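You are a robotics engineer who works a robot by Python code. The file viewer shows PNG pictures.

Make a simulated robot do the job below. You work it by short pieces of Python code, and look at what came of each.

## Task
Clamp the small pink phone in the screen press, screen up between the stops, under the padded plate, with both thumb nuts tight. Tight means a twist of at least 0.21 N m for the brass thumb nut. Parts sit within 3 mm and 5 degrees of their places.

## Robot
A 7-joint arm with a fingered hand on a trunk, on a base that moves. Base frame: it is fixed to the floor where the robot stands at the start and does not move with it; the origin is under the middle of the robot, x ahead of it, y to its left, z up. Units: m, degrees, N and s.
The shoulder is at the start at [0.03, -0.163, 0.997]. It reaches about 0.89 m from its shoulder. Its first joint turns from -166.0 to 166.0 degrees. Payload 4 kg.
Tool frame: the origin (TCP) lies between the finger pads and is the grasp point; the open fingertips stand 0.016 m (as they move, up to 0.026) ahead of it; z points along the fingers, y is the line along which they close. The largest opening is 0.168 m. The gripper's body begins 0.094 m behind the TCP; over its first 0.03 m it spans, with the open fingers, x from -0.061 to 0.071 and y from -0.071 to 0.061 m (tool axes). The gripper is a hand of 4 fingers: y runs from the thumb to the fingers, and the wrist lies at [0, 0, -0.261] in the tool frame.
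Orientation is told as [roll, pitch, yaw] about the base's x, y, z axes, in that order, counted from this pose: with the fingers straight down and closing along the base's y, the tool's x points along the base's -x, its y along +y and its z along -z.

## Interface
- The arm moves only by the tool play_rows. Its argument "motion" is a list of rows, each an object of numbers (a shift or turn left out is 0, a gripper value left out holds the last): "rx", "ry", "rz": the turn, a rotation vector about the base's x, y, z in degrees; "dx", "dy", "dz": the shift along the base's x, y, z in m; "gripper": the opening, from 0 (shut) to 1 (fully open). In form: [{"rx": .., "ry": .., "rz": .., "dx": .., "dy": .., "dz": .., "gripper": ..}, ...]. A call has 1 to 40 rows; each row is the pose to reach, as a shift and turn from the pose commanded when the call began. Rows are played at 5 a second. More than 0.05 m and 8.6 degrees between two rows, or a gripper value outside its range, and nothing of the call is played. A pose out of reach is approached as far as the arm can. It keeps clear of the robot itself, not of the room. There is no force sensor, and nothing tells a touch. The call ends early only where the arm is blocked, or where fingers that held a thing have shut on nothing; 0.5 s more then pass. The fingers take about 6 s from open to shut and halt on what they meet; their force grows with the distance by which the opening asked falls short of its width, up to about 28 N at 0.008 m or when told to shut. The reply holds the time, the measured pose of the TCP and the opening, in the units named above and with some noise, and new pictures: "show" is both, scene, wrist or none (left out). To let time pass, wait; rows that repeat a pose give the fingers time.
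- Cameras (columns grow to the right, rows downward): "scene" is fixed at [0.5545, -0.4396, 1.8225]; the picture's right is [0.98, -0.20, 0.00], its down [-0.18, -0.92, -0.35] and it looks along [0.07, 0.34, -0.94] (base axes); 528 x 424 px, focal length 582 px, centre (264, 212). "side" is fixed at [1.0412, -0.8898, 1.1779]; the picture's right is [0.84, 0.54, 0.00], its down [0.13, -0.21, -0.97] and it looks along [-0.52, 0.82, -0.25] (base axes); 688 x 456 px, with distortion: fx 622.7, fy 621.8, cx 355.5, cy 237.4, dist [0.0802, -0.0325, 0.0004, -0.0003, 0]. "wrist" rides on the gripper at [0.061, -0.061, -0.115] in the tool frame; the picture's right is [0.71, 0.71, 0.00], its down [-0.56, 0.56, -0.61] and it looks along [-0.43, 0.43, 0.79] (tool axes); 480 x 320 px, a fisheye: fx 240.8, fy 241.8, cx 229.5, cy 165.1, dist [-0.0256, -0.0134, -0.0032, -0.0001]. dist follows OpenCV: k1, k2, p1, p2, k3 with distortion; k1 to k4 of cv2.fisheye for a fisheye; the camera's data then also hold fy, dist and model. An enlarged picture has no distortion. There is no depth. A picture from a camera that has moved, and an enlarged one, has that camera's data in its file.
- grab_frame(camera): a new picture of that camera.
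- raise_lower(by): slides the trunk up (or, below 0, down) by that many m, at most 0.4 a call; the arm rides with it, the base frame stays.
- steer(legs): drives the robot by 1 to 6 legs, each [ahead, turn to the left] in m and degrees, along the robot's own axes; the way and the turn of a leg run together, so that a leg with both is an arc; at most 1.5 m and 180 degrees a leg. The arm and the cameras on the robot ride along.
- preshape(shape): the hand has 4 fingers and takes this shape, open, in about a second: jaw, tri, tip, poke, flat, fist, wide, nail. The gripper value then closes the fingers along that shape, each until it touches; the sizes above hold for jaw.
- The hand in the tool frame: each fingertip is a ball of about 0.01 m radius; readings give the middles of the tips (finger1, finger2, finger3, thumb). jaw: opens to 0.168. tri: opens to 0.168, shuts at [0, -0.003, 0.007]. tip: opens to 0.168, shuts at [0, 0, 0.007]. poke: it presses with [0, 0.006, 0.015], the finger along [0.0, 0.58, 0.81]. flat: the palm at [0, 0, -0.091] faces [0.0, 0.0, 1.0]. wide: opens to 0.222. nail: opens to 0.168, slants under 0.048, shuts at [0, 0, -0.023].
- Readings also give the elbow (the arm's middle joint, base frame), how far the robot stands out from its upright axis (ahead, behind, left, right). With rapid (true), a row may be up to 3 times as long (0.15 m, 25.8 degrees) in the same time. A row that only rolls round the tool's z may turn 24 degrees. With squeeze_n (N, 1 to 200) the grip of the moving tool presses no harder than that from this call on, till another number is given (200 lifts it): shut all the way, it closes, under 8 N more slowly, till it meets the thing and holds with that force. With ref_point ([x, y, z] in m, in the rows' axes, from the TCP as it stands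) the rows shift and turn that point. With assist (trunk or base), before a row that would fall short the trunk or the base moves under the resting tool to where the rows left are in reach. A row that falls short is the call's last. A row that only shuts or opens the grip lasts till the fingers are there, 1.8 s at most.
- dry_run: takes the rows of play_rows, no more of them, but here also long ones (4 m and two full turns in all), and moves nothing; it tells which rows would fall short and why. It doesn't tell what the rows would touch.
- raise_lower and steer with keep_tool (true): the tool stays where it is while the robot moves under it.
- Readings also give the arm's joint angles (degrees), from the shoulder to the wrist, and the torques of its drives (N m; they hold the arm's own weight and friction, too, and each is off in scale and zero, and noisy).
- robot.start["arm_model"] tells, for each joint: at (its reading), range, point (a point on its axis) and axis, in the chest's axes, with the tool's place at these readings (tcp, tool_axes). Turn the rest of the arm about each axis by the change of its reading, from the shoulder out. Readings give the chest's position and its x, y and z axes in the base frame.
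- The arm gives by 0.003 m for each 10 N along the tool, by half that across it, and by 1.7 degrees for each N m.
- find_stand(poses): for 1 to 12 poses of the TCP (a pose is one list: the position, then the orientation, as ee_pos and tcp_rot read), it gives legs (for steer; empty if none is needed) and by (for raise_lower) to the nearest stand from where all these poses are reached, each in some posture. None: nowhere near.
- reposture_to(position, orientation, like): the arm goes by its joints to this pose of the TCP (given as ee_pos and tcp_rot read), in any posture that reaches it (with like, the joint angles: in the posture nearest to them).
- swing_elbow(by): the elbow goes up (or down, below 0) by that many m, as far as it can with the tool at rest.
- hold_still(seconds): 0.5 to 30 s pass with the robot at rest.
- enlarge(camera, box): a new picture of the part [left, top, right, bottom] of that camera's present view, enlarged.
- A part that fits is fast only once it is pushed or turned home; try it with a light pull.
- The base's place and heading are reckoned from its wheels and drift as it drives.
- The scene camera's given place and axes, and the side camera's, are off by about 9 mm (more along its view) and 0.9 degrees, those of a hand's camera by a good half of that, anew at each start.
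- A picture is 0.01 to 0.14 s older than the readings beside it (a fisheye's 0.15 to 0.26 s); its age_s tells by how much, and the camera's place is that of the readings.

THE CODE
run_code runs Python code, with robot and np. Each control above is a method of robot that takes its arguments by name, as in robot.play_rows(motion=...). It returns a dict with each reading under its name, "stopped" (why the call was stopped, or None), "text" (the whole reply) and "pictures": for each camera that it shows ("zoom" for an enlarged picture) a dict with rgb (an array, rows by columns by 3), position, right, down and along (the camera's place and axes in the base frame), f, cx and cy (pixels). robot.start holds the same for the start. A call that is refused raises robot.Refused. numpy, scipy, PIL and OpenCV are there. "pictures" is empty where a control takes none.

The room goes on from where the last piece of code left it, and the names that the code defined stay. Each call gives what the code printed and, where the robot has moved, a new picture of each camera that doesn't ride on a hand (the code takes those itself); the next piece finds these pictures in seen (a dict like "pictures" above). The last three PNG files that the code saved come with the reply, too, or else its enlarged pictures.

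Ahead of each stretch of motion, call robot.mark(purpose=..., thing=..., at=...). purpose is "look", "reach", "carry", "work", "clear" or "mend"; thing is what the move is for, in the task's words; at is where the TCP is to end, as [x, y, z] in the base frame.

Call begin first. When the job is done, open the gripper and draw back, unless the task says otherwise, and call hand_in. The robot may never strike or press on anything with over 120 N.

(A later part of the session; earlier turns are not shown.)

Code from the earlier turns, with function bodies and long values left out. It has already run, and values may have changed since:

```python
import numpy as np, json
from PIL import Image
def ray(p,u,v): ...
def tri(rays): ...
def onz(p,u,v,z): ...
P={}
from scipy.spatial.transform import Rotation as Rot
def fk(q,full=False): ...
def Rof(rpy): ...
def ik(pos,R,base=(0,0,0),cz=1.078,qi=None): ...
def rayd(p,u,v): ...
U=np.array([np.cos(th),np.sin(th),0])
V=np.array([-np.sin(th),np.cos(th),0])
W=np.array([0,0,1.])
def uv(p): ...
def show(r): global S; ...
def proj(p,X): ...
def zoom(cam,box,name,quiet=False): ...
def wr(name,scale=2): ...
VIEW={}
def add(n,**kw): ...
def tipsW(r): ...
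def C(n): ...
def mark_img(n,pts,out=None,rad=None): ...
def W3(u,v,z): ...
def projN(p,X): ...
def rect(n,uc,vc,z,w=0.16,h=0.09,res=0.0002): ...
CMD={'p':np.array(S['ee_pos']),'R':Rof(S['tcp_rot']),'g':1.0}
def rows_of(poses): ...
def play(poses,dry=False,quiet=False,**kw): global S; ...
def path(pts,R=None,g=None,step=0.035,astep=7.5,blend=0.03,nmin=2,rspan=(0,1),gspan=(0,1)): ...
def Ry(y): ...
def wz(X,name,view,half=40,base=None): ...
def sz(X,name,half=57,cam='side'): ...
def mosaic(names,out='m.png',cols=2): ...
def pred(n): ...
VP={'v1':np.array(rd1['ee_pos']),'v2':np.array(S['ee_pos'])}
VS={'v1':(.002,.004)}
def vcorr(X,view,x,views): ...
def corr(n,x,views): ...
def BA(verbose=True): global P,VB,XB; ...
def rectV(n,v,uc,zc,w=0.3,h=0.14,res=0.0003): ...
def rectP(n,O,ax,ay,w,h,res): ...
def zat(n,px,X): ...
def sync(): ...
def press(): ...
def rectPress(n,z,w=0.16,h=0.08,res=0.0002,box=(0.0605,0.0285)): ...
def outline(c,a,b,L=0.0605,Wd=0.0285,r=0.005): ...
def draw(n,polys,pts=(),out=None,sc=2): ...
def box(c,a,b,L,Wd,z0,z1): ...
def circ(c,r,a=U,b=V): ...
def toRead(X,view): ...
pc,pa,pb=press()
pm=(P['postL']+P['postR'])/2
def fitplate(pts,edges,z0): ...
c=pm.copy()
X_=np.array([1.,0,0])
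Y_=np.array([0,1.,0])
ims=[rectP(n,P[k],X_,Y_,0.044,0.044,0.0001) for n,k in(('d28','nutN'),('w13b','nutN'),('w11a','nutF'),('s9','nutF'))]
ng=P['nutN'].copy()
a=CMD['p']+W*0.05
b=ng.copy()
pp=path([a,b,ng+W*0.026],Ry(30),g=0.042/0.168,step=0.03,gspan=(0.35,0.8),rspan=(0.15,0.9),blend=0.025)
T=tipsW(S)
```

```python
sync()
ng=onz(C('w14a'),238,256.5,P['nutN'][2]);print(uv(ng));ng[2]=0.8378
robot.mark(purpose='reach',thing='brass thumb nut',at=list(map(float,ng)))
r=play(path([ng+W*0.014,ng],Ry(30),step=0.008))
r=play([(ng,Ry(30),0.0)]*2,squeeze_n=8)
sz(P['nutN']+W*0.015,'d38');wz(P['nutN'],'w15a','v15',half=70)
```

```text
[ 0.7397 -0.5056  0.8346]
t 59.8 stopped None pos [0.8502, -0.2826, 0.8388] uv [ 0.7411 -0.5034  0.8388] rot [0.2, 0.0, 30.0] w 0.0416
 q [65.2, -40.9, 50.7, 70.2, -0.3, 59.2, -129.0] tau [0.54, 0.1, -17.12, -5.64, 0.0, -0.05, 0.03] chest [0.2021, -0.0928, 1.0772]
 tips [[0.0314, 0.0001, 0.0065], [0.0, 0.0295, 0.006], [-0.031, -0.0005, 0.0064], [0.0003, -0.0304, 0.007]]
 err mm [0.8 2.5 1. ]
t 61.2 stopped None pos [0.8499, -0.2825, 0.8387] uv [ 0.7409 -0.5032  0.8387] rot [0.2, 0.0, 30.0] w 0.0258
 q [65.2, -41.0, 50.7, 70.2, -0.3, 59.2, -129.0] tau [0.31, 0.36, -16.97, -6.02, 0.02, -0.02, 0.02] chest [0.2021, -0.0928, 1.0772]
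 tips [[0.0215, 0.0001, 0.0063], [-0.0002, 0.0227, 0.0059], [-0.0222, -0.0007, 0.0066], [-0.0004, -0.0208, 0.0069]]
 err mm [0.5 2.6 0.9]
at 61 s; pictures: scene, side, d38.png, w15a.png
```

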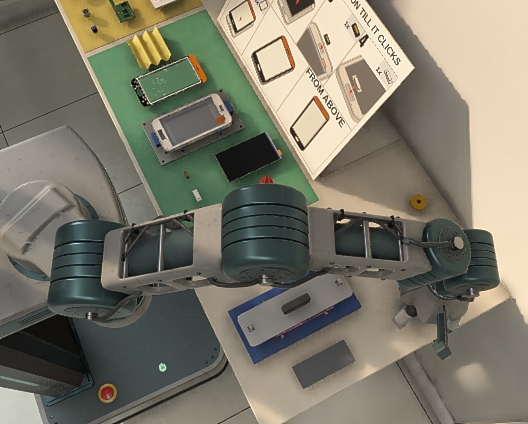

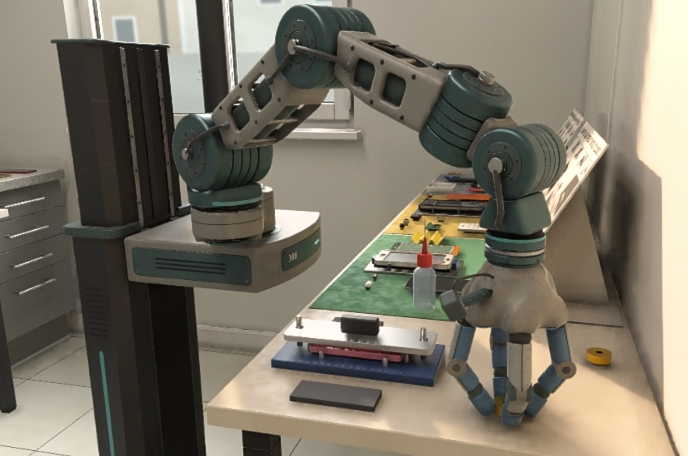

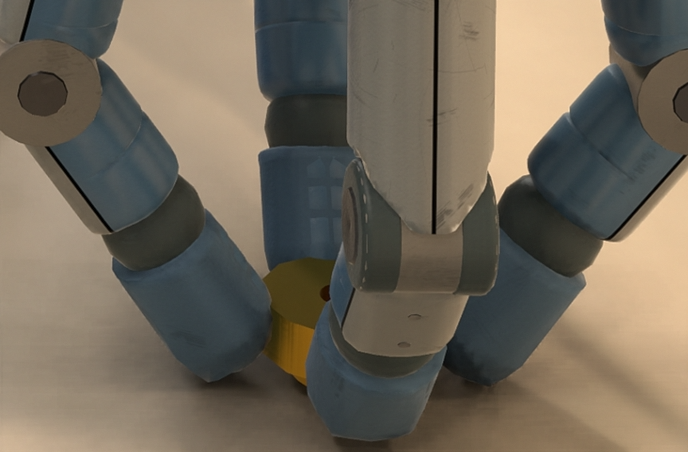

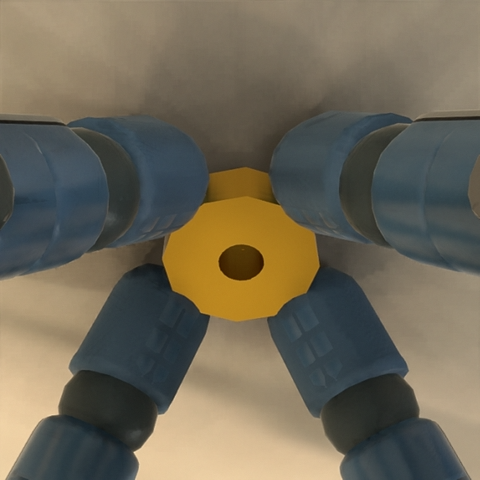

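```python
CMD['p']=CMD['p']+np.array([0.0003,0.0015,0.0007])
def span():
    t=np.array(S['fingertips']);return t[0,0]-t[2,0],t[1,1]-t[3,1]
pR=P['postR'].copy()
robot.mark(purpose='carry',thing='brass thumb nut',at=list(map(float,pR+W*0.017)))
r=play(path([CMD['p']+W*0.014],step=0.005))
if r['stopped'] is None and min(span())>0.041:
    a=CMD['p'].copy();a[2]=0.912
    r=play(path([a,pR+W*0.040,pR+W*0.0245],Ry(70),step=0.02,rspan=(0.05,0.9),blend=0.03),quiet=True)
    show(robot.hold_still(seconds=0.5));print(S['text'])
sz(pR+W*0.008,'d39');zoom('wrist',[110,30,350,270],'w16a',True);wz(pR+W*0.02,'w16b','v16',half=50)
VIEW['w16a']='v16';VP['v16']=np.array(S['ee_pos']);VS['v16']=(.001,.004);pred('w16a')
```

```text
t 62.5 stopped None pos [0.8487, -0.2833, 0.8527] uv [ 0.7395 -0.5037  0.8527] rot [0.2, 0.0, 30.0] w 0.0257
 q [66.5, -42.7, 49.8, 68.7, -0.2, 61.7, -128.7] tau [-0.1, 1.16, -17.72, -6.18, 0.16, 0.01, 0.06] chest [0.2021, -0.0928, 1.0764]
 tips [[0.0215, 0.0001, 0.0063], [-0.0002, 0.0227, 0.0059], [-0.0222, -0.0007, 0.0066], [-0.0004, -0.0208, 0.0069]]
 err mm [-1.   0.3  0.2]
t 66.2 stopped None pos [0.7194, -0.2283, 0.8989] uv [ 0.6301 -0.4156  0.8989] rot [0.5, -0.1, 69.8] w 0.0257
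 q [81.4, -66.6, 24.6, 101.7, -0.3, 54.0, -159.6] tau [0.06, 0.45, -13.03, -5.69, 0.03, 0.0, 0.01] chest [0.2021, -0.0928, 1.0765]
 tips [[0.0215, 0.0001, 0.0063], [-0.0002, 0.0227, 0.0059], [-0.0222, -0.0007, 0.0066], [-0.0004, -0.0208, 0.0069]]
time_s: 66.2
ee_pos: [0.7194, -0.2283, 0.8989]
tcp_rot: [0.5, -0.1, 69.8]
width: 0.0257
shape: jaw
fingertips: [[0.0215, 0.0001, 0.0063], [-0.0002, 0.0227, 0.0059], [-0.0222, -0.0007, 0.0066], [-0.0004, -0.0208, 0.0069]]
joint angles: [81.4, -66.6, 24.6, 101.7, -0.3, 54.0, -159.6]
joint torques: [0.06, 0.45, -13.03, -5.69, 0.03, 0.0, 0.01]
elbow: [0.4685, -0.2293, 1.2963]
trunk travel left (down, up): [-0.56, 0.03]
robot x, y, heading: [0.2027, -0.0927, 15.0]
stands out: [0.529, 0.262, 0.267, 0.379]
chest position: [0.2021, -0.0928, 1.0765]
chest axes: [[0.9665, 0.2566, -0.0001], [-0.2566, 0.9665, 0.0001], [0.0001, -0.0001, 1.0]]
w16a {'postR': (238.7, 233.1), 'A': (446.9, 277.7), 'E': (305.0, 262.3), 'F': (271.2, 229.0), 'G': (282.6, 178.4), 'H': (340.3, 146.0), 'bRN': (205.8, 79.1), 'bRF': (191.7, 262.5), 'padLF': (476.8, 261.5), 'padRF': (279.5, 238.9), 'padRN': (298.2, 158.7), 'holeF': (18.4, 350.1), 'matN': (139.7, 365.3), 'k1': (458.8, 343.0), 'k2': (449.4, 356.4), 'k3': (440.5, 369.2)}
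at 66 s; pictures: scene, side, d39.png, w16a.png, w16b.png
```

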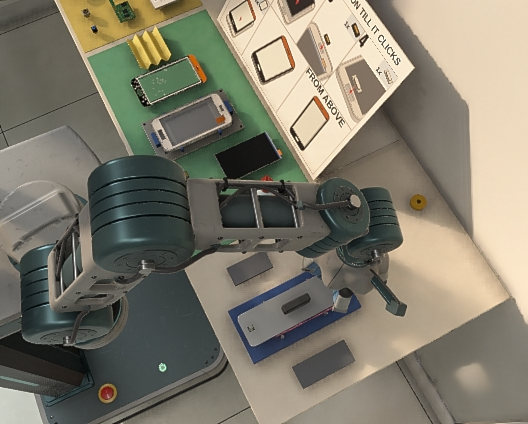

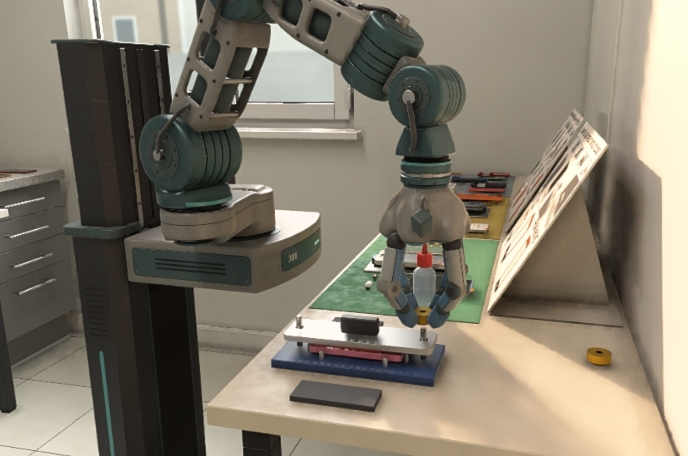

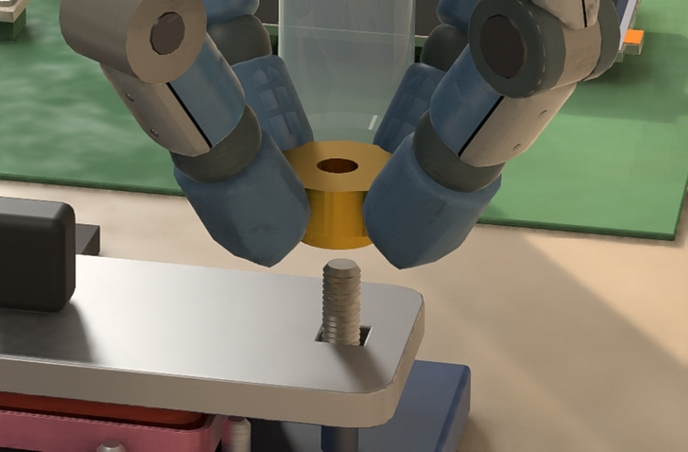

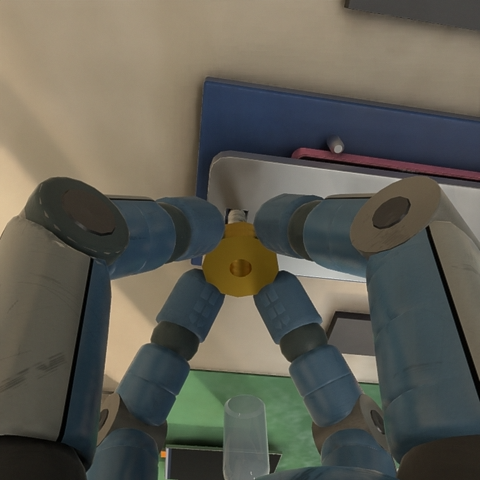

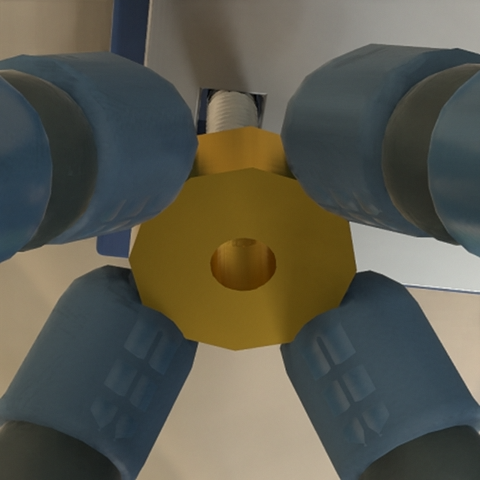

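```python
add('w16a',H=(338,149),bRN=(205.5,81),bRF=(191,264));add('w16b',bRF=(97,257))
BA(False);pc,pa,pb=press();pR=P['postR'].copy();pL=P['postL'].copy()
X,e=tri([ray(C('w16b'),243.5,264),ray(C('d39'),337.5,165.5)]);print(uv(X),uv(pR),np.round(e,5),'d mm',uv(X-pR)*1000)
Rt=Rof(S['tcp_rot']);tcpW=vcorr(np.array(S['ee_pos']),'v16',XB,VB);print('nut top in tool',(Rt.T@(X-tcpW)).round(4))
draw('d39',[circ(X,0.015),circ(X,0.0043),circ(X-W*0.01,0.015),circ(pR,0.003)],[pR]);draw('w16b',[circ(X,0.015),circ(X,0.0043),circ(pR-W*0.0166,0.004)],[pR])
```

```text
cams/sig [-1.  -0.5  0.4  0.8 -0.4  0.8  0.5 -0.   0.2 -0.6  1.1 -0.2 -0.2 -0.
  0.8  0.5  0.4  0.6 -0.3 -0.4  0.5]
sd postL [0.6 0.6 0.7]
v1 [ 2.3  1.9 -0.5] [ 0.08 -0.07 -0.05]
v11 [-1.   0.3  0.4] [-0.02 -0.03 -0.08]
v13 [-0.1  0.1  0. ] [ 0.01  0.08 -0.05]
v16 [ 0.  -0.7 -0.6] [-0.14 -0.02 -0.  ]
v2 [ 0.8 -0.6 -0.3] [-0.03 -0.01  0.  ]
v4 [ 0.7 -1.2  0.2] [-0.01 -0.06  0.  ]
v8 [-0.1  0.8  0.3] [ 0.16 -0.03  0.03]
[ 0.6292 -0.4148  0.8946] [ 0.6304 -0.4156  0.8733] [0.00013 0.00013] d mm [-1.2  0.8 21.3]
nut top in tool [-0.0008  0.0014  0.0037]
at 66 s; pictures: d39o.png, w16bo.png
```

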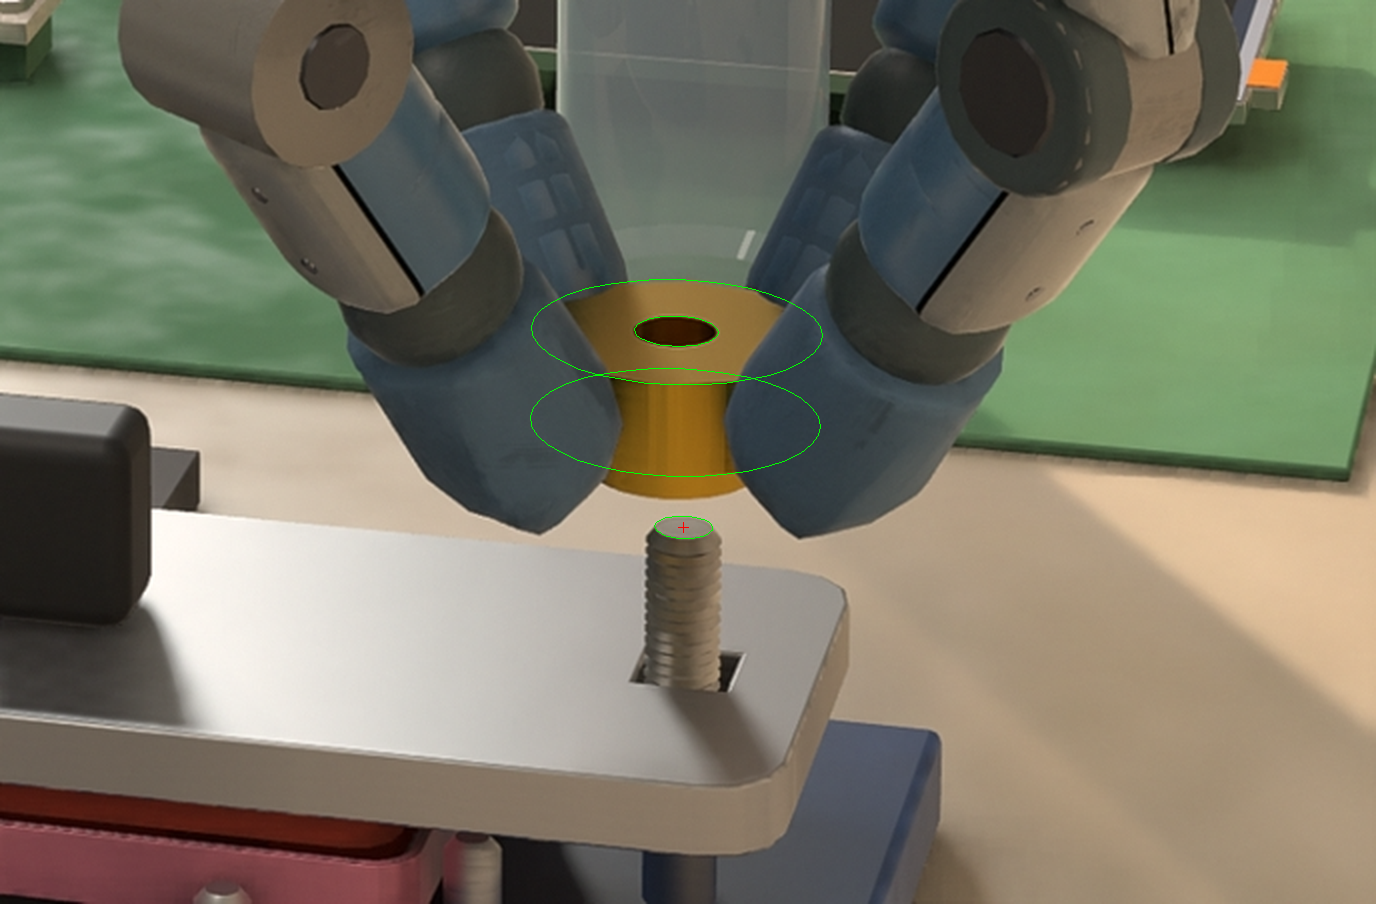

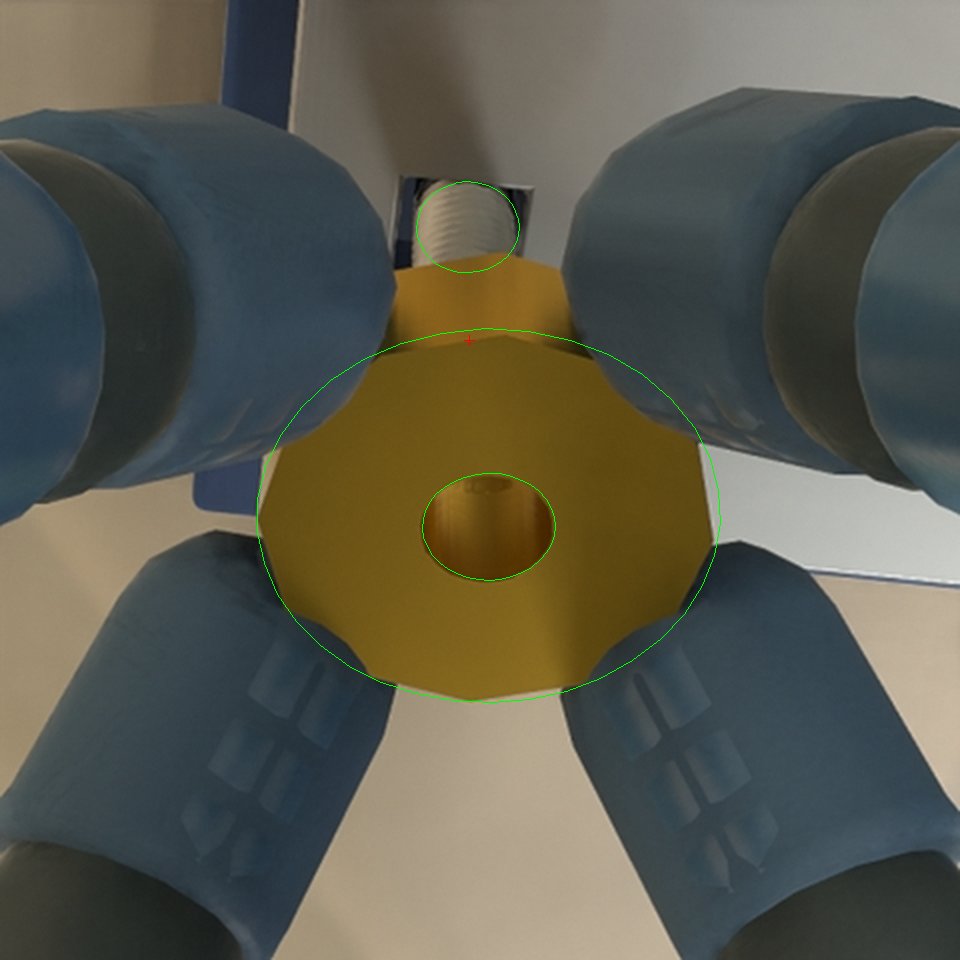

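```python
p16=np.array(S['ee_pos']);goal=p16+U*0.0012-V*0.0006
off=p16-CMD['p'];print('off',off*1000)
r=play(path([CMD['p']+U*0.0012-V*0.0006-W*0.0052],step=0.003))
print('to goal',uv(goal-np.array(S['ee_pos']))*1000)
sz(pR+W*0.008,'d40');Xn=pR+W*(0.0213+S['ee_pos'][2]-p16[2]);draw('d40',[circ(Xn,0.015),circ(Xn,0.0043)],[pR])
```

```text
off [-0.37449089  0.22707041  1.27266321]
t 66.9 stopped None pos [0.7199, -0.2277, 0.8927] uv [ 0.6307 -0.4151  0.8927] rot [-0.1, -0.2, 69.9] w 0.0257
 q [81.6, -66.8, 25.0, 102.3, -0.2, 52.6, -159.7] tau [0.62, 0.06, -13.17, -5.58, 0.11, -0.14, -0.01] chest [0.2018, -0.0928, 1.0765]
 tips [[0.0215, 0.0001, 0.0063], [-0.0002, 0.0227, 0.0059], [-0.0222, -0.0007, 0.0066], [-0.0004, -0.0208, 0.0069]]
 err mm [-1.2  1.1  0.3]
to goal [ 0.6 -1.   6.2]
at 67 s; pictures: scene, side, d40.png, d40o.png
```

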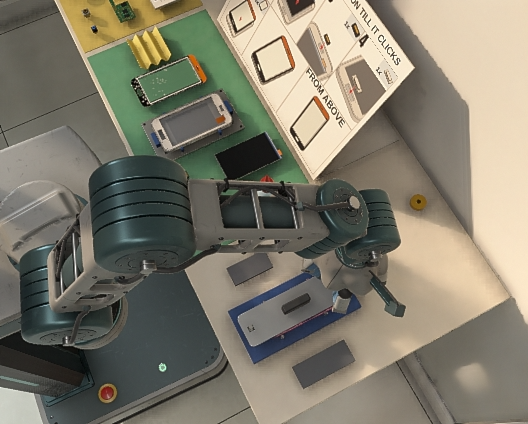

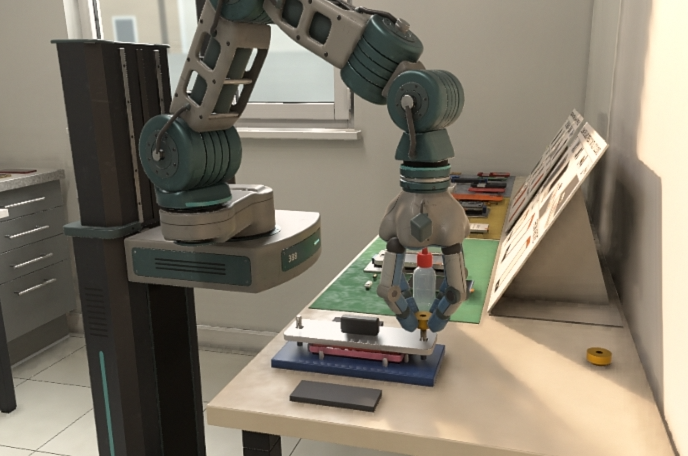

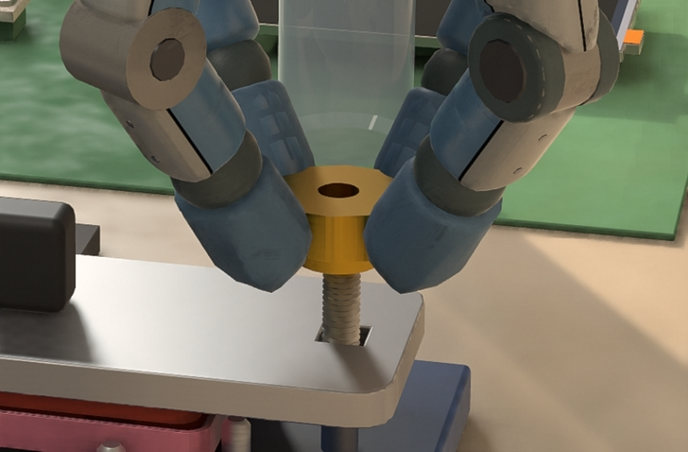

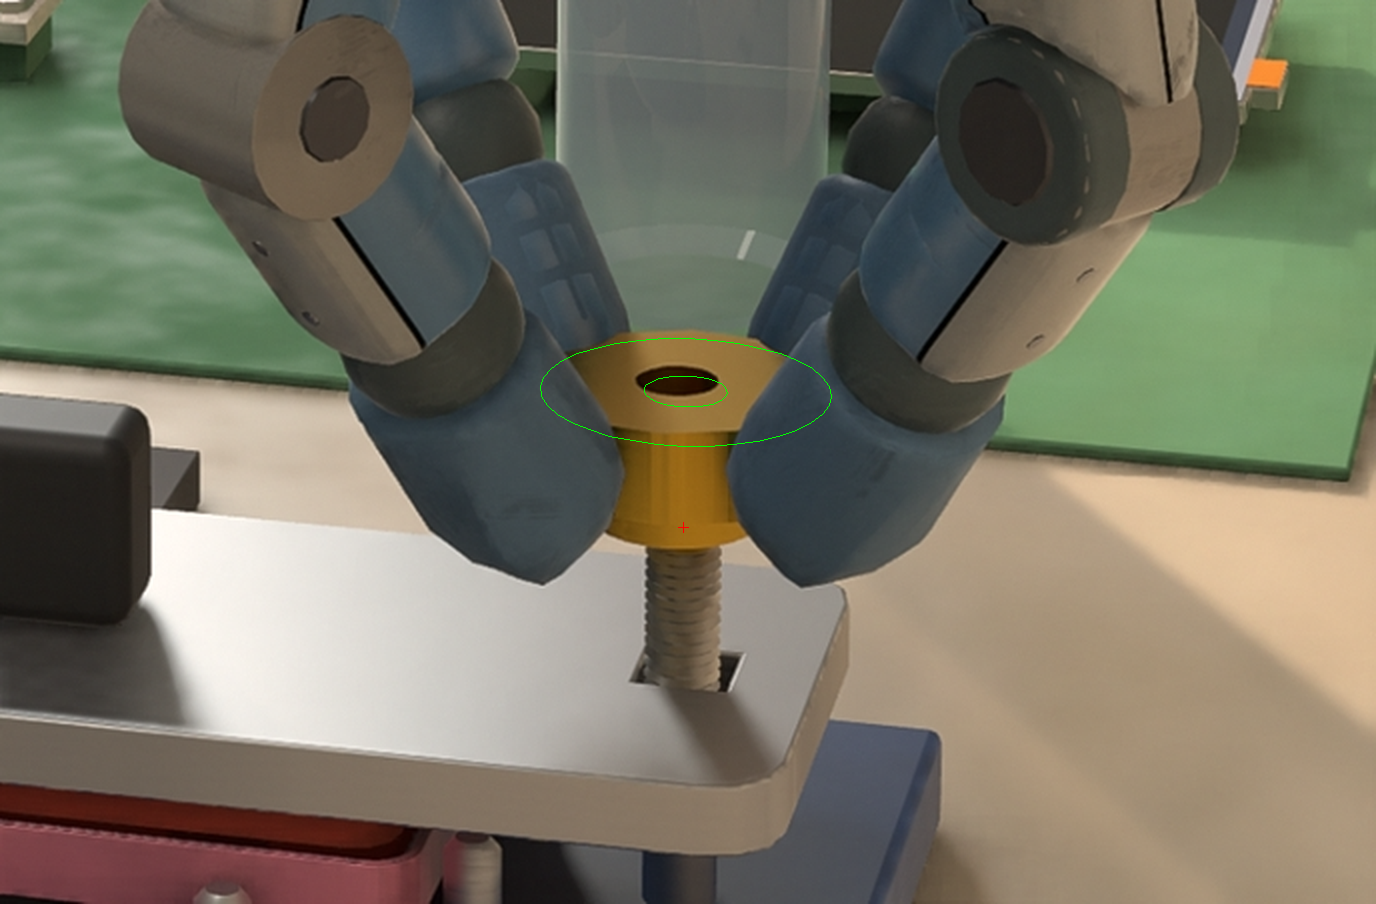

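```python
c0=CMD['p']+U*0.0009-V*0.0008
r=play([(c0-W*0.0005,CMD['R'],None),(c0-W*0.0015,CMD['R'],None),(c0-W*0.003,CMD['R'],None),(c0-W*0.0045,CMD['R'],None)],quiet=True)
show(robot.hold_still(seconds=0.5));print((np.array(S['ee_pos'])-CMD['p'])*1000)
print('to goal',uv(goal-np.array(S['ee_pos']))*1000)
def look(post,tag,zn=None):
    sz(post+W*0.004,'d'+tag);wz(post+W*0.008,'w'+tag,'v16',half=50)
    Xn=post.copy();Xn[2]=S['ee_pos'][2]-0.0043 if zn is None else zn
    for n in('d'+tag,'w'+tag): draw(n,[circ(Xn,0.015),circ(Xn,0.0043)],[post])
    a=np.array(Image.open('d'+tag+'o.png'))[100:800,338:1038];b=np.array(Image.open('w'+tag+'o.png'))[130:830,130:830]
    mosaic([a,b],'look.png');print('drawn top',round(Xn[2],4))
    import os
    for n in('d'+tag,'w'+tag,'d'+tag+'o','w'+tag+'o'): os.replace(n+'.png',n+'.img')
look(pR,'41')
```

```text
t 68.4 stopped None pos [0.7199, -0.2286, 0.8888] uv [ 0.6305 -0.416   0.8888] rot [-0.1, -0.2, 69.9] w 0.0264
 q [81.5, -66.6, 25.7, 102.2, -0.2, 51.9, -159.8] tau [0.24, 0.48, -13.29, -5.48, 0.05, -0.08, 0.0] chest [0.202, -0.0928, 1.0765]
 tips [[0.0219, 0.0003, 0.0068], [-0.0002, 0.0227, 0.0059], [-0.0222, -0.0007, 0.0066], [-0.0004, -0.0208, 0.0069]]
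[-2.27634103  0.70238709  0.87266321]
to goal [ 0.8 -0.2 10.1]
drawn top 0.8845
at 68 s; pictures: scene, side, look.png
```

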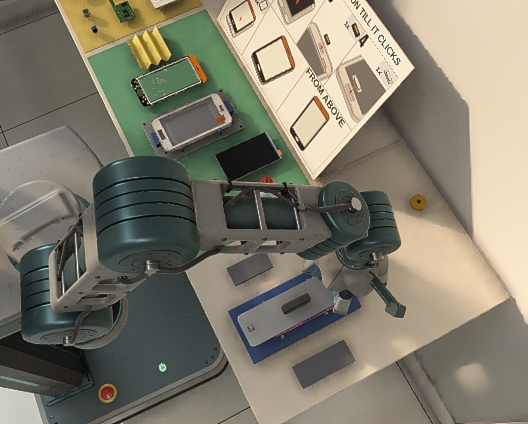

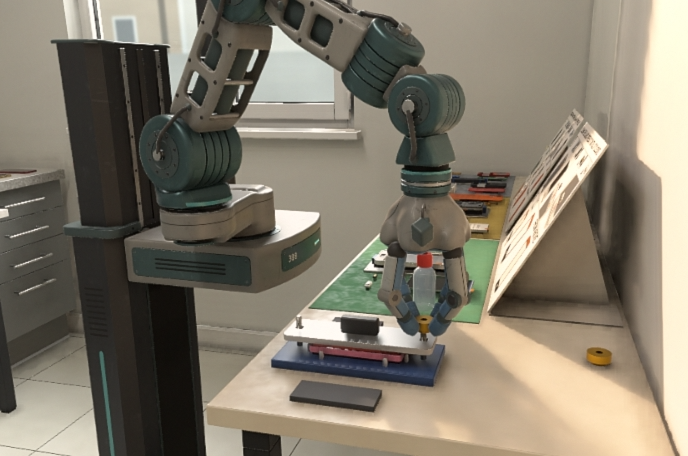

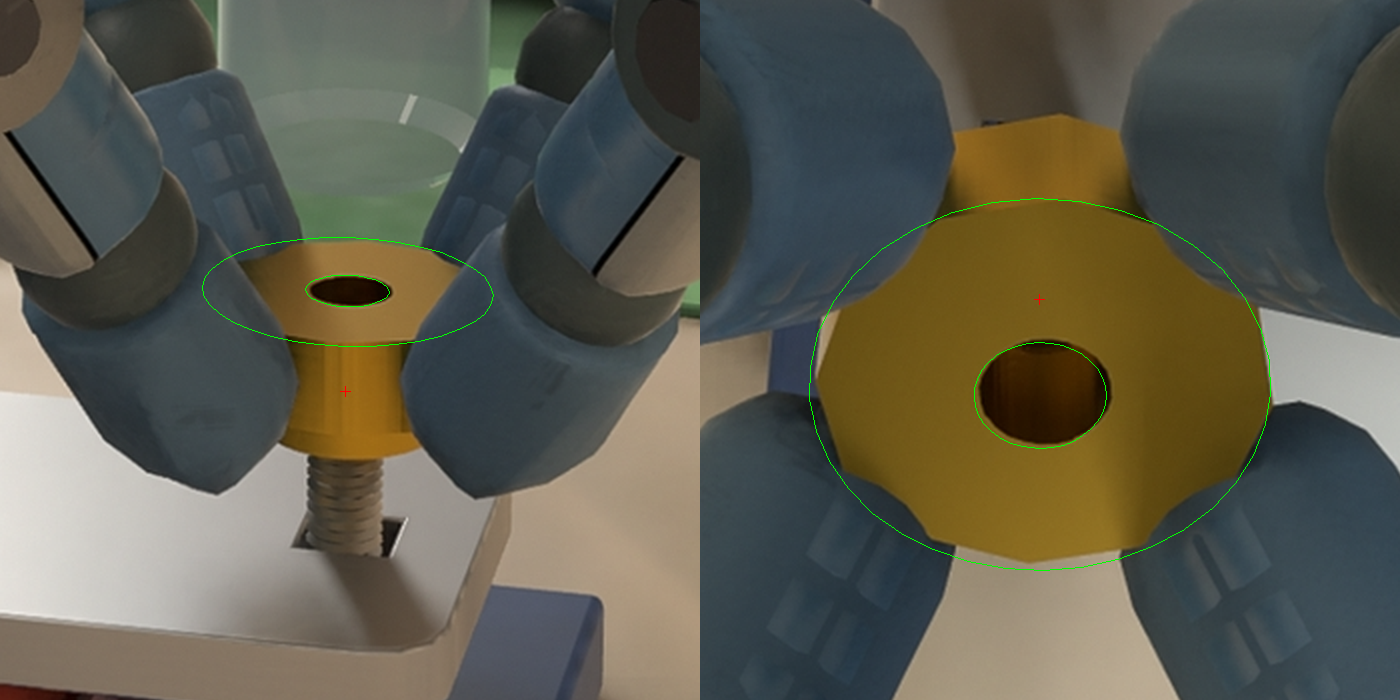

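```python
for i in range(4):
    t=CMD['p']-W*0.002-(U*0.0005 if i==0 else 0)
    r=play([((CMD['p']+t)/2,CMD['R'],None),(t,CMD['R'],None)])
    if S['ee_pos'][2]-CMD['p'][2]>0.0017 or S['joint torques'][2]>-12.3: break
look(pR,'42')
```

```text
t 69.1 stopped None pos [0.7219, -0.2282, 0.8868] uv [ 0.6325 -0.4161  0.8868] rot [-0.1, -0.1, 69.9] w 0.0264
 q [81.5, -66.6, 26.0, 102.4, -0.2, 51.5, -159.8] tau [0.33, 0.7, -12.98, -5.51, 0.07, -0.16, 0.01] chest [0.2021, -0.0928, 1.0765]
 tips [[0.0219, 0.0003, 0.0068], [-0.0002, 0.0227, 0.0059], [-0.0222, -0.0007, 0.0066], [-0.0004, -0.0208, 0.0069]]
 err mm [0.2 1.2 0.9]
t 69.9 stopped None pos [0.7214, -0.2279, 0.8826] uv [ 0.6321 -0.4157  0.8826] rot [-0.1, -0.1, 69.9] w 0.0265
 q [81.5, -66.6, 26.3, 102.5, -0.2, 51.1, -159.8] tau [0.3, 0.44, -13.35, -5.48, 0.07, -0.09, 0.04] chest [0.2021, -0.0928, 1.0765]
 tips [[0.0219, 0.0003, 0.0068], [-0.0002, 0.0227, 0.0059], [-0.0222, -0.0007, 0.0066], [-0.0004, -0.0208, 0.0069]]
 err mm [-0.3  1.5 -1.3]
t 70.7 stopped None pos [0.7212, -0.2293, 0.8836] uv [ 0.6315 -0.417   0.8836] rot [-0.1, -0.2, 69.9] w 0.0265
 q [81.5, -66.6, 26.4, 102.6, -0.2, 50.8, -159.8] tau [0.5, 0.34, -13.05, -5.53, 0.16, -0.26, 0.04] chest [0.202, -0.0928, 1.0765]
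 tips [[0.0223, -0.0002, 0.0066], [-0.0002, 0.0227, 0.0059], [-0.0215, -0.0001, 0.0062], [-0.0004, -0.0208, 0.0069]]
 err mm [-0.5  0.1  1.7]
t 71.3 stopped None pos [0.7216, -0.2286, 0.881] uv [ 0.6321 -0.4164  0.881 ] rot [-0.1, -0.2, 69.9] w 0.0265
 q [81.5, -66.7, 26.6, 102.7, -0.2, 50.6, -159.8] tau [0.32, 0.71, -13.48, -5.56, 0.26, -0.39, 0.0] chest [0.202, -0.0927, 1.0765]
 tips [[0.0223, -0.0002, 0.0066], [-0.0002, 0.0227, 0.0059], [-0.0215, -0.0001, 0.0062], [-0.0004, -0.0208, 0.0069]]
 err mm [-0.1  0.8  1.1]
drawn top 0.8767
at 71 s; pictures: scene, side, look.png
```

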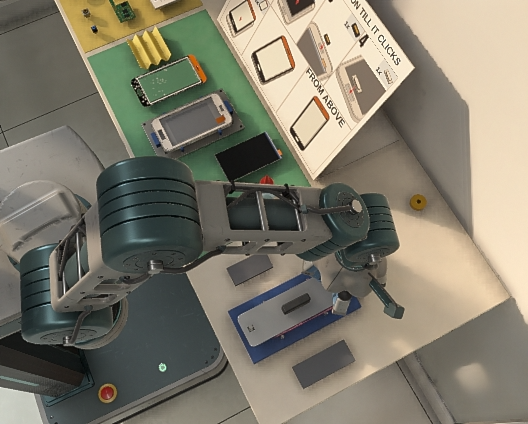

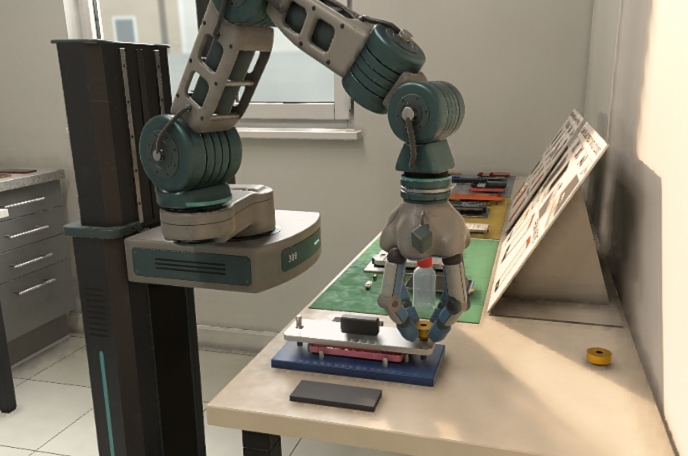

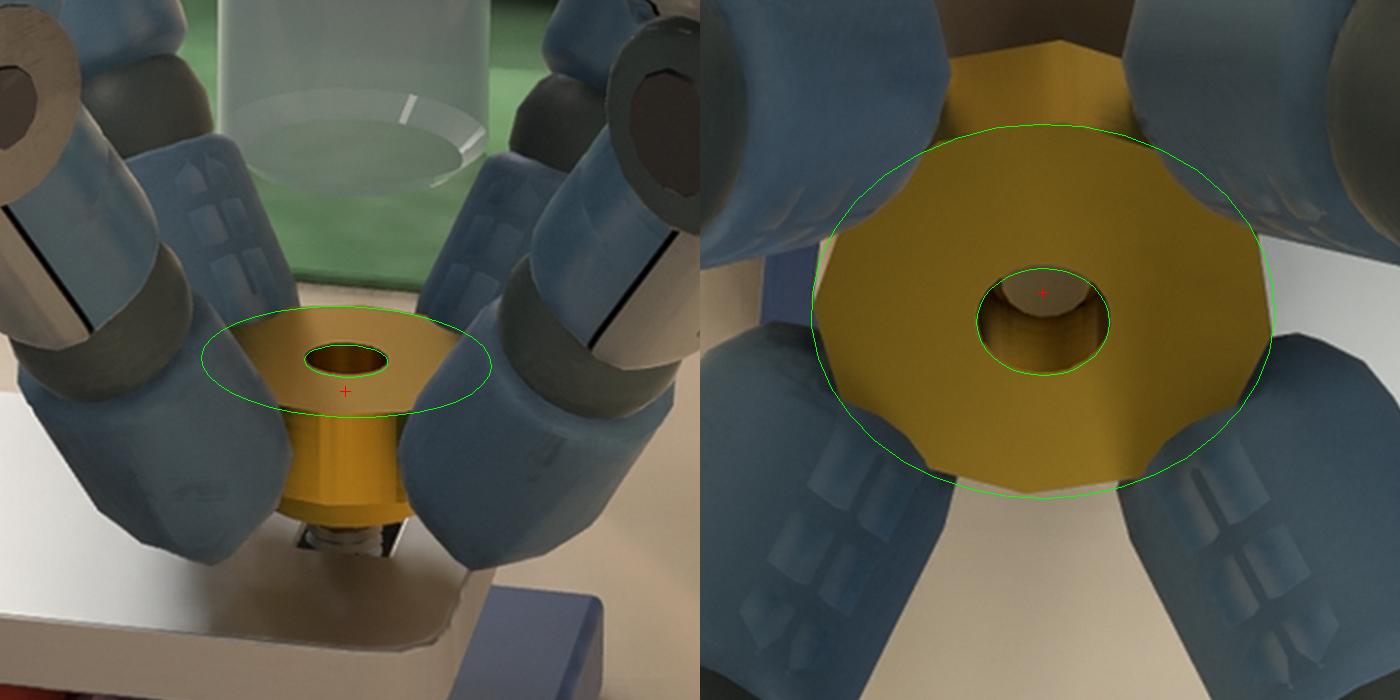

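```python
for i in range(3):
    t=CMD['p']-W*0.002+((-U*0.0006+V*0.0004) if i==0 else 0)
    r=play([((CMD['p']+t)/2,CMD['R'],None),(t,CMD['R'],None)])
    if S['joint torques'][2]>-12.5: break
look(pR,'43')
```

```text
t 71.8 stopped None pos [0.7216, -0.2285, 0.8807] uv [ 0.6321 -0.4163  0.8807] rot [-0.2, -0.2, 69.9] w 0.0266
 q [81.5, -66.7, 26.6, 102.8, -0.1, 50.4, -159.7] tau [0.24, 0.61, -11.35, -4.42, 0.17, -0.4, -0.02] chest [0.2017, -0.0927, 1.0766]
 tips [[0.0223, -0.0002, 0.0066], [-0.0002, 0.0227, 0.0059], [-0.0215, -0.0001, 0.0062], [-0.0004, -0.0208, 0.0069]]
 err mm [0.6 0.7 2.8]
drawn top 0.8764
at 72 s; pictures: scene, side, look.png
```

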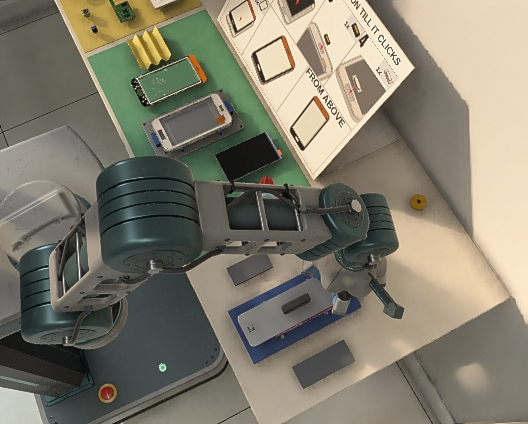

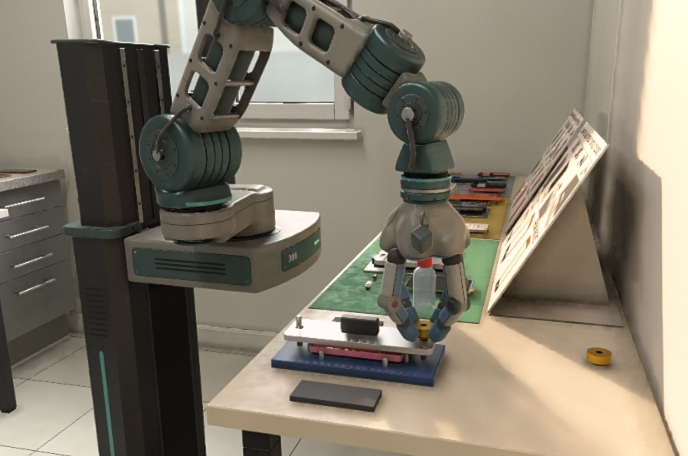

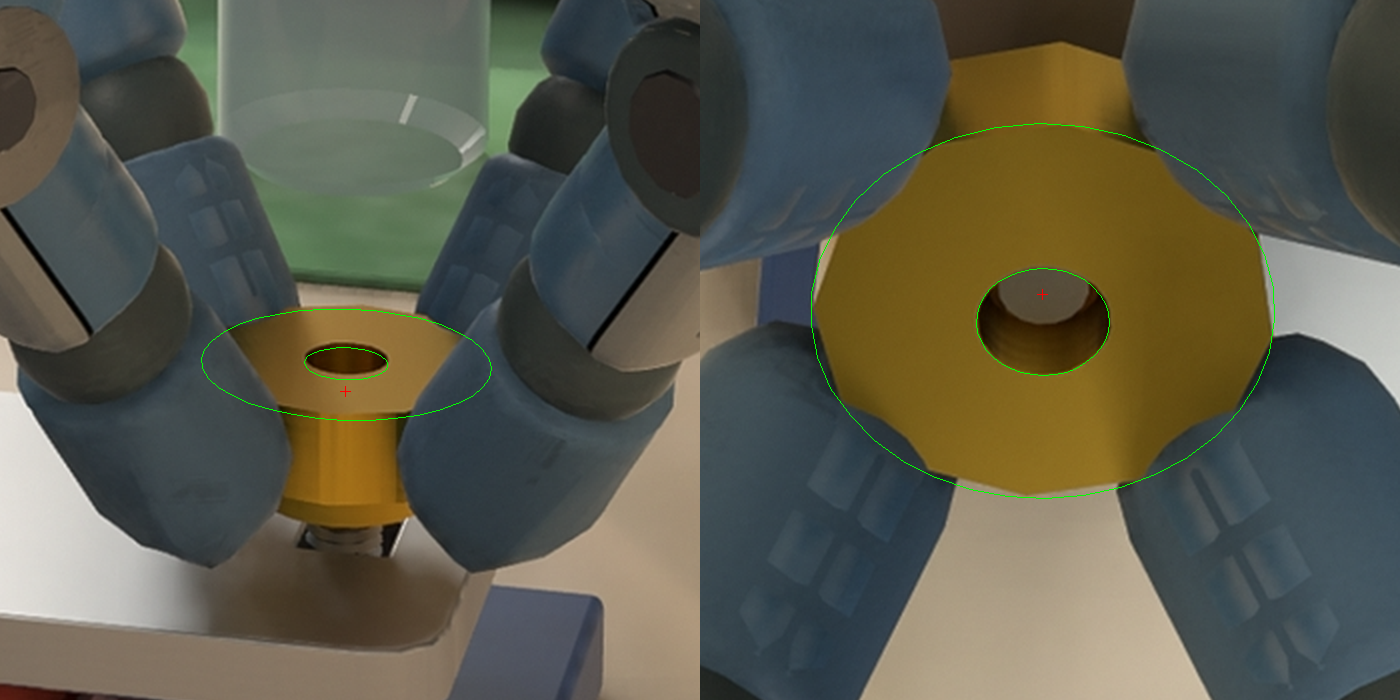

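```python
def turn_poses(deg,dz=0,g=None,rate=20,off=(0,0),shift=np.zeros(3)):
    # deg>0: clockwise seen from above, about the vertical through the tool point off
    o=np.array([off[0],off[1],0.]);c=CMD['p']+CMD['R']@o
    for n in range(1,60):
        w=np.minimum(1,np.minimum(np.arange(n)+1,n-np.arange(n))/2.2);w=w/w.sum()
        if abs(deg)*w.max()<=rate: break
    out=[]
    for e in np.cumsum(w):
        R=Rot.from_rotvec(-W*deg*e,degrees=True).as_matrix()@CMD['R']
        out.append((c+(W*dz+shift)*e-R@o,R,g))
    return out
robot.mark(purpose='work',thing='brass thumb nut',at=list(map(float,CMD['p'])))
try:
    r=play(turn_poses(90,off=(-0.0003,0.001),shift=-U*0.0004))
except robot.Refused as e:
    print('refused',e)
look(pR,'44',0.8768)
```

```text
t 73.4 stopped None pos [0.7202, -0.2299, 0.8799] uv [ 0.6304 -0.4173  0.8799] rot [0.1, -0.1, -20.5] w 0.0265
 q [78.8, -63.4, 25.1, 105.0, 0.0, 50.0, -70.0] tau [0.76, 0.28, -10.79, -3.01, -0.21, 0.5, 0.04] chest [0.2032, -0.0912, 1.0746]
 tips [[0.0223, -0.0002, 0.0066], [-0.0002, 0.0227, 0.0059], [-0.0215, -0.0001, 0.0062], [-0.0004, -0.0208, 0.0069]]
 err mm [ 1.  -0.4  2. ]
drawn top 0.8768
at 73 s; pictures: scene, side, look.png
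```

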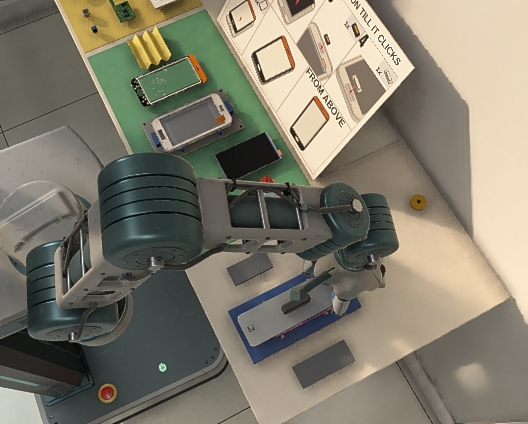

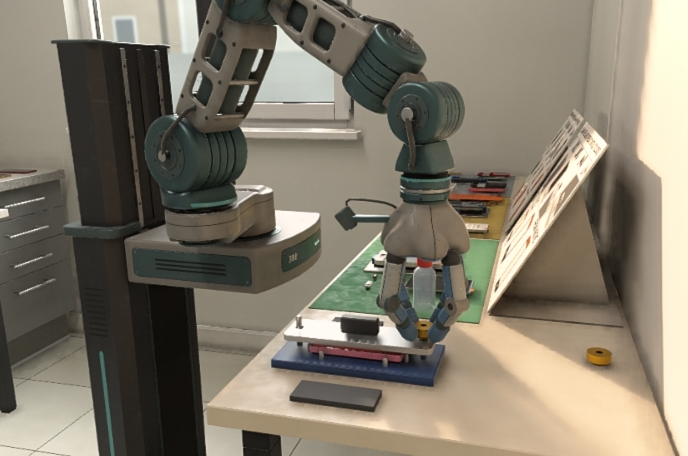

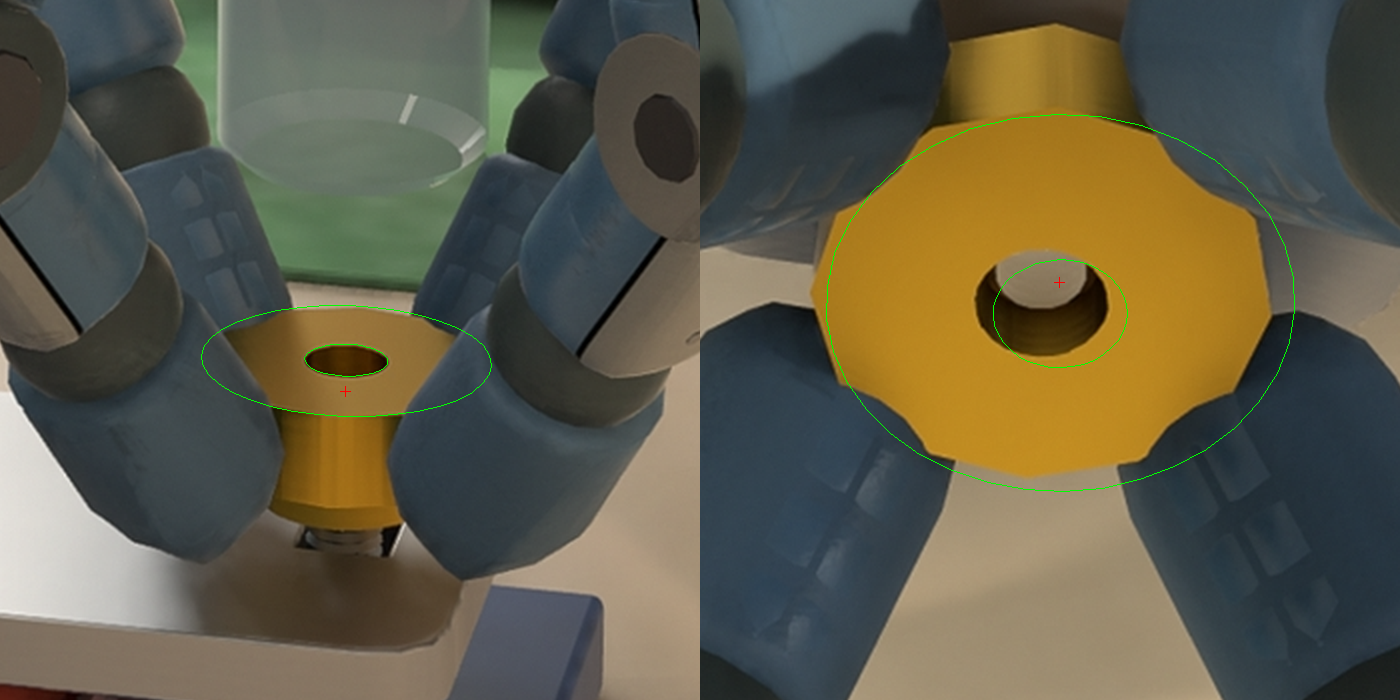

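```python
r=play([(CMD['p']+U*0.0007-V*0.0003,Rot.from_rotvec(-W*8,degrees=True).as_matrix()@CMD['R'],None)]+[(p+U*0.0007-V*0.0003,Rot.from_rotvec(-W*8,degrees=True).as_matrix()@R,g) for p,R,g in turn_poses(226,dz=-0.0005,off=(-0.0001,0.0005),rate=22)])
look(pR,'45',0.8757)
```

```text
t 76.5 stopped None pos [0.7202, -0.2292, 0.8786] uv [ 0.6306 -0.4166  0.8786] rot [0.1, 0.1, 105.6] w 0.0264
 q [59.9, -39.5, 17.8, 116.8, 0.1, 45.4, 158.8] tau [0.15, 0.61, -9.76, -3.68, 0.23, 0.45, 0.0] chest [0.203, -0.0913, 1.0756]
 tips [[0.0223, -0.0002, 0.0066], [0.0005, 0.0215, 0.0065], [-0.0215, -0.0001, 0.0062], [0.0006, -0.0227, 0.0059]]
 err mm [-0.5 -0.1  1.2]
drawn top 0.8757
at 76 s; pictures: scene, side, look.png
```

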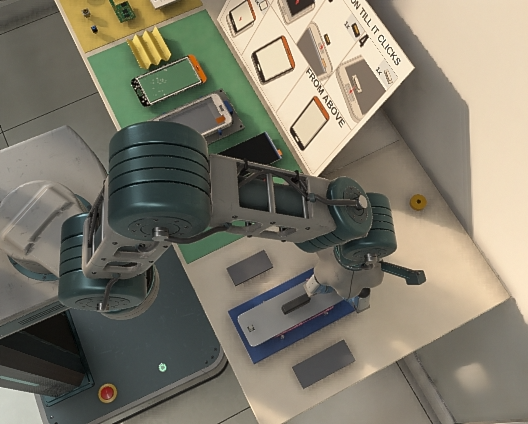

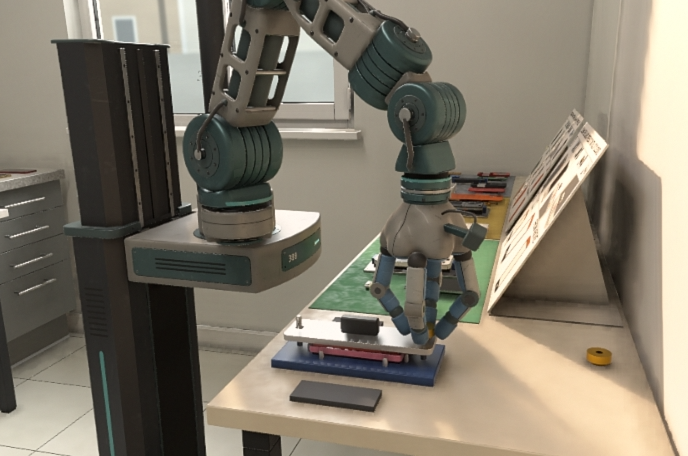

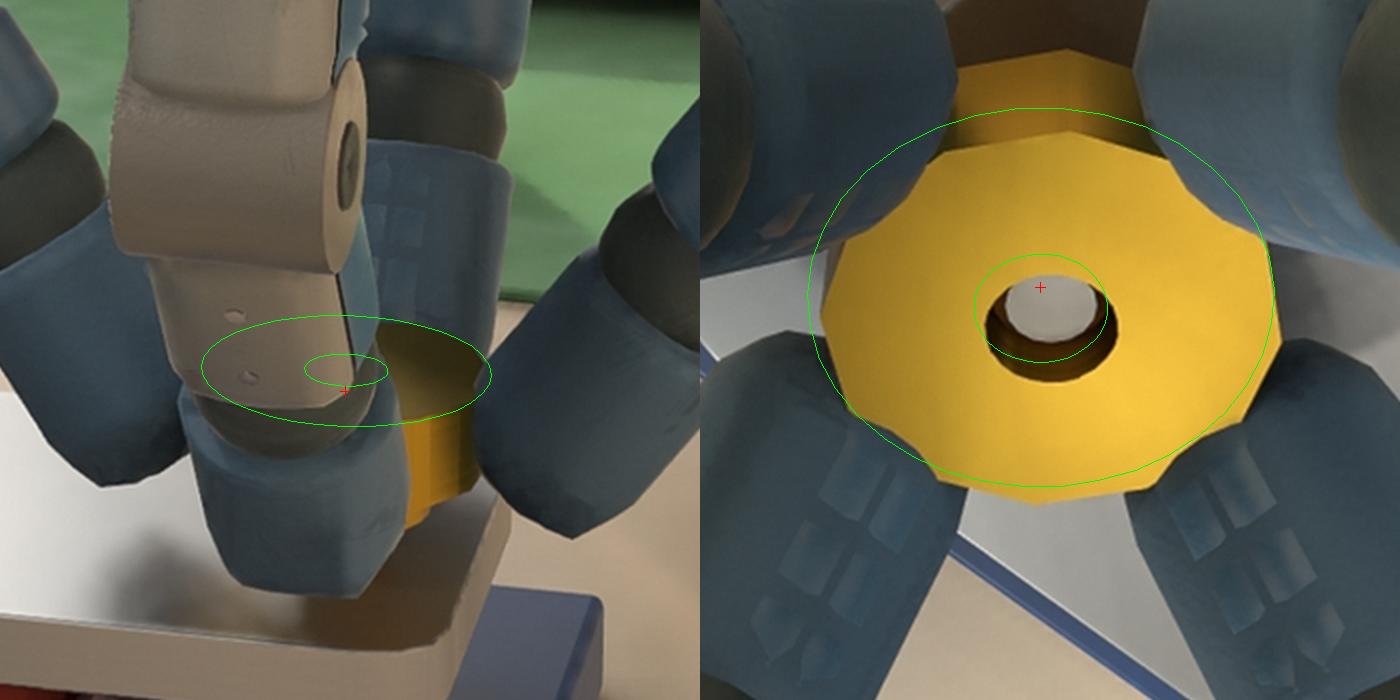

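```python
GO=0.037/0.168
pp=[(CMD['p']+W*0.0005,CMD['R'],GO)]+[(p+W*0.0005,R,g) for p,R,g in turn_poses(-330,rate=23)]
play(pp,dry=True)
r=play(pp)
look(pR,'46',0.8754)
```

```text
17 would fall short: row 10, 11, 12, 13, 14, 15, 16 (row 10: joint 7 at its end (1 is at the shoulder); short by 0.001 m and 126.0 degrees; another posture of the arm reaches the last pose; with assist the robot looks for a place from which the rows are in reach)
fingertips at the last pose, as now bent (base frame): [[0.715, -0.249, 0.871], [0.699, -0.223, 0.872], [0.726, -0.207, 0.872], [0.742, -0.233, 0.872]]
t 81.1 stopped None pos [0.7204, -0.227, 0.8781] uv [ 0.6314 -0.4146  0.8781] rot [0.2, 0.1, 75.9] w 0.0366
 q [81.9, -67.2, 27.0, 102.5, 0.0, 50.5, -165.7] tau [0.29, 0.67, -13.26, -5.26, 0.06, -0.06, -0.03] chest [0.2031, -0.0915, 1.0752]
 tips [[0.0286, 0.0001, 0.0061], [0.0002, 0.0278, 0.0059], [-0.0285, -0.0001, 0.0069], [-0.0002, -0.0287, 0.0068]]
 err mm [-0.3  2.1  0.2]
drawn top 0.8754
at 81 s; pictures: scene, side, look.png
```

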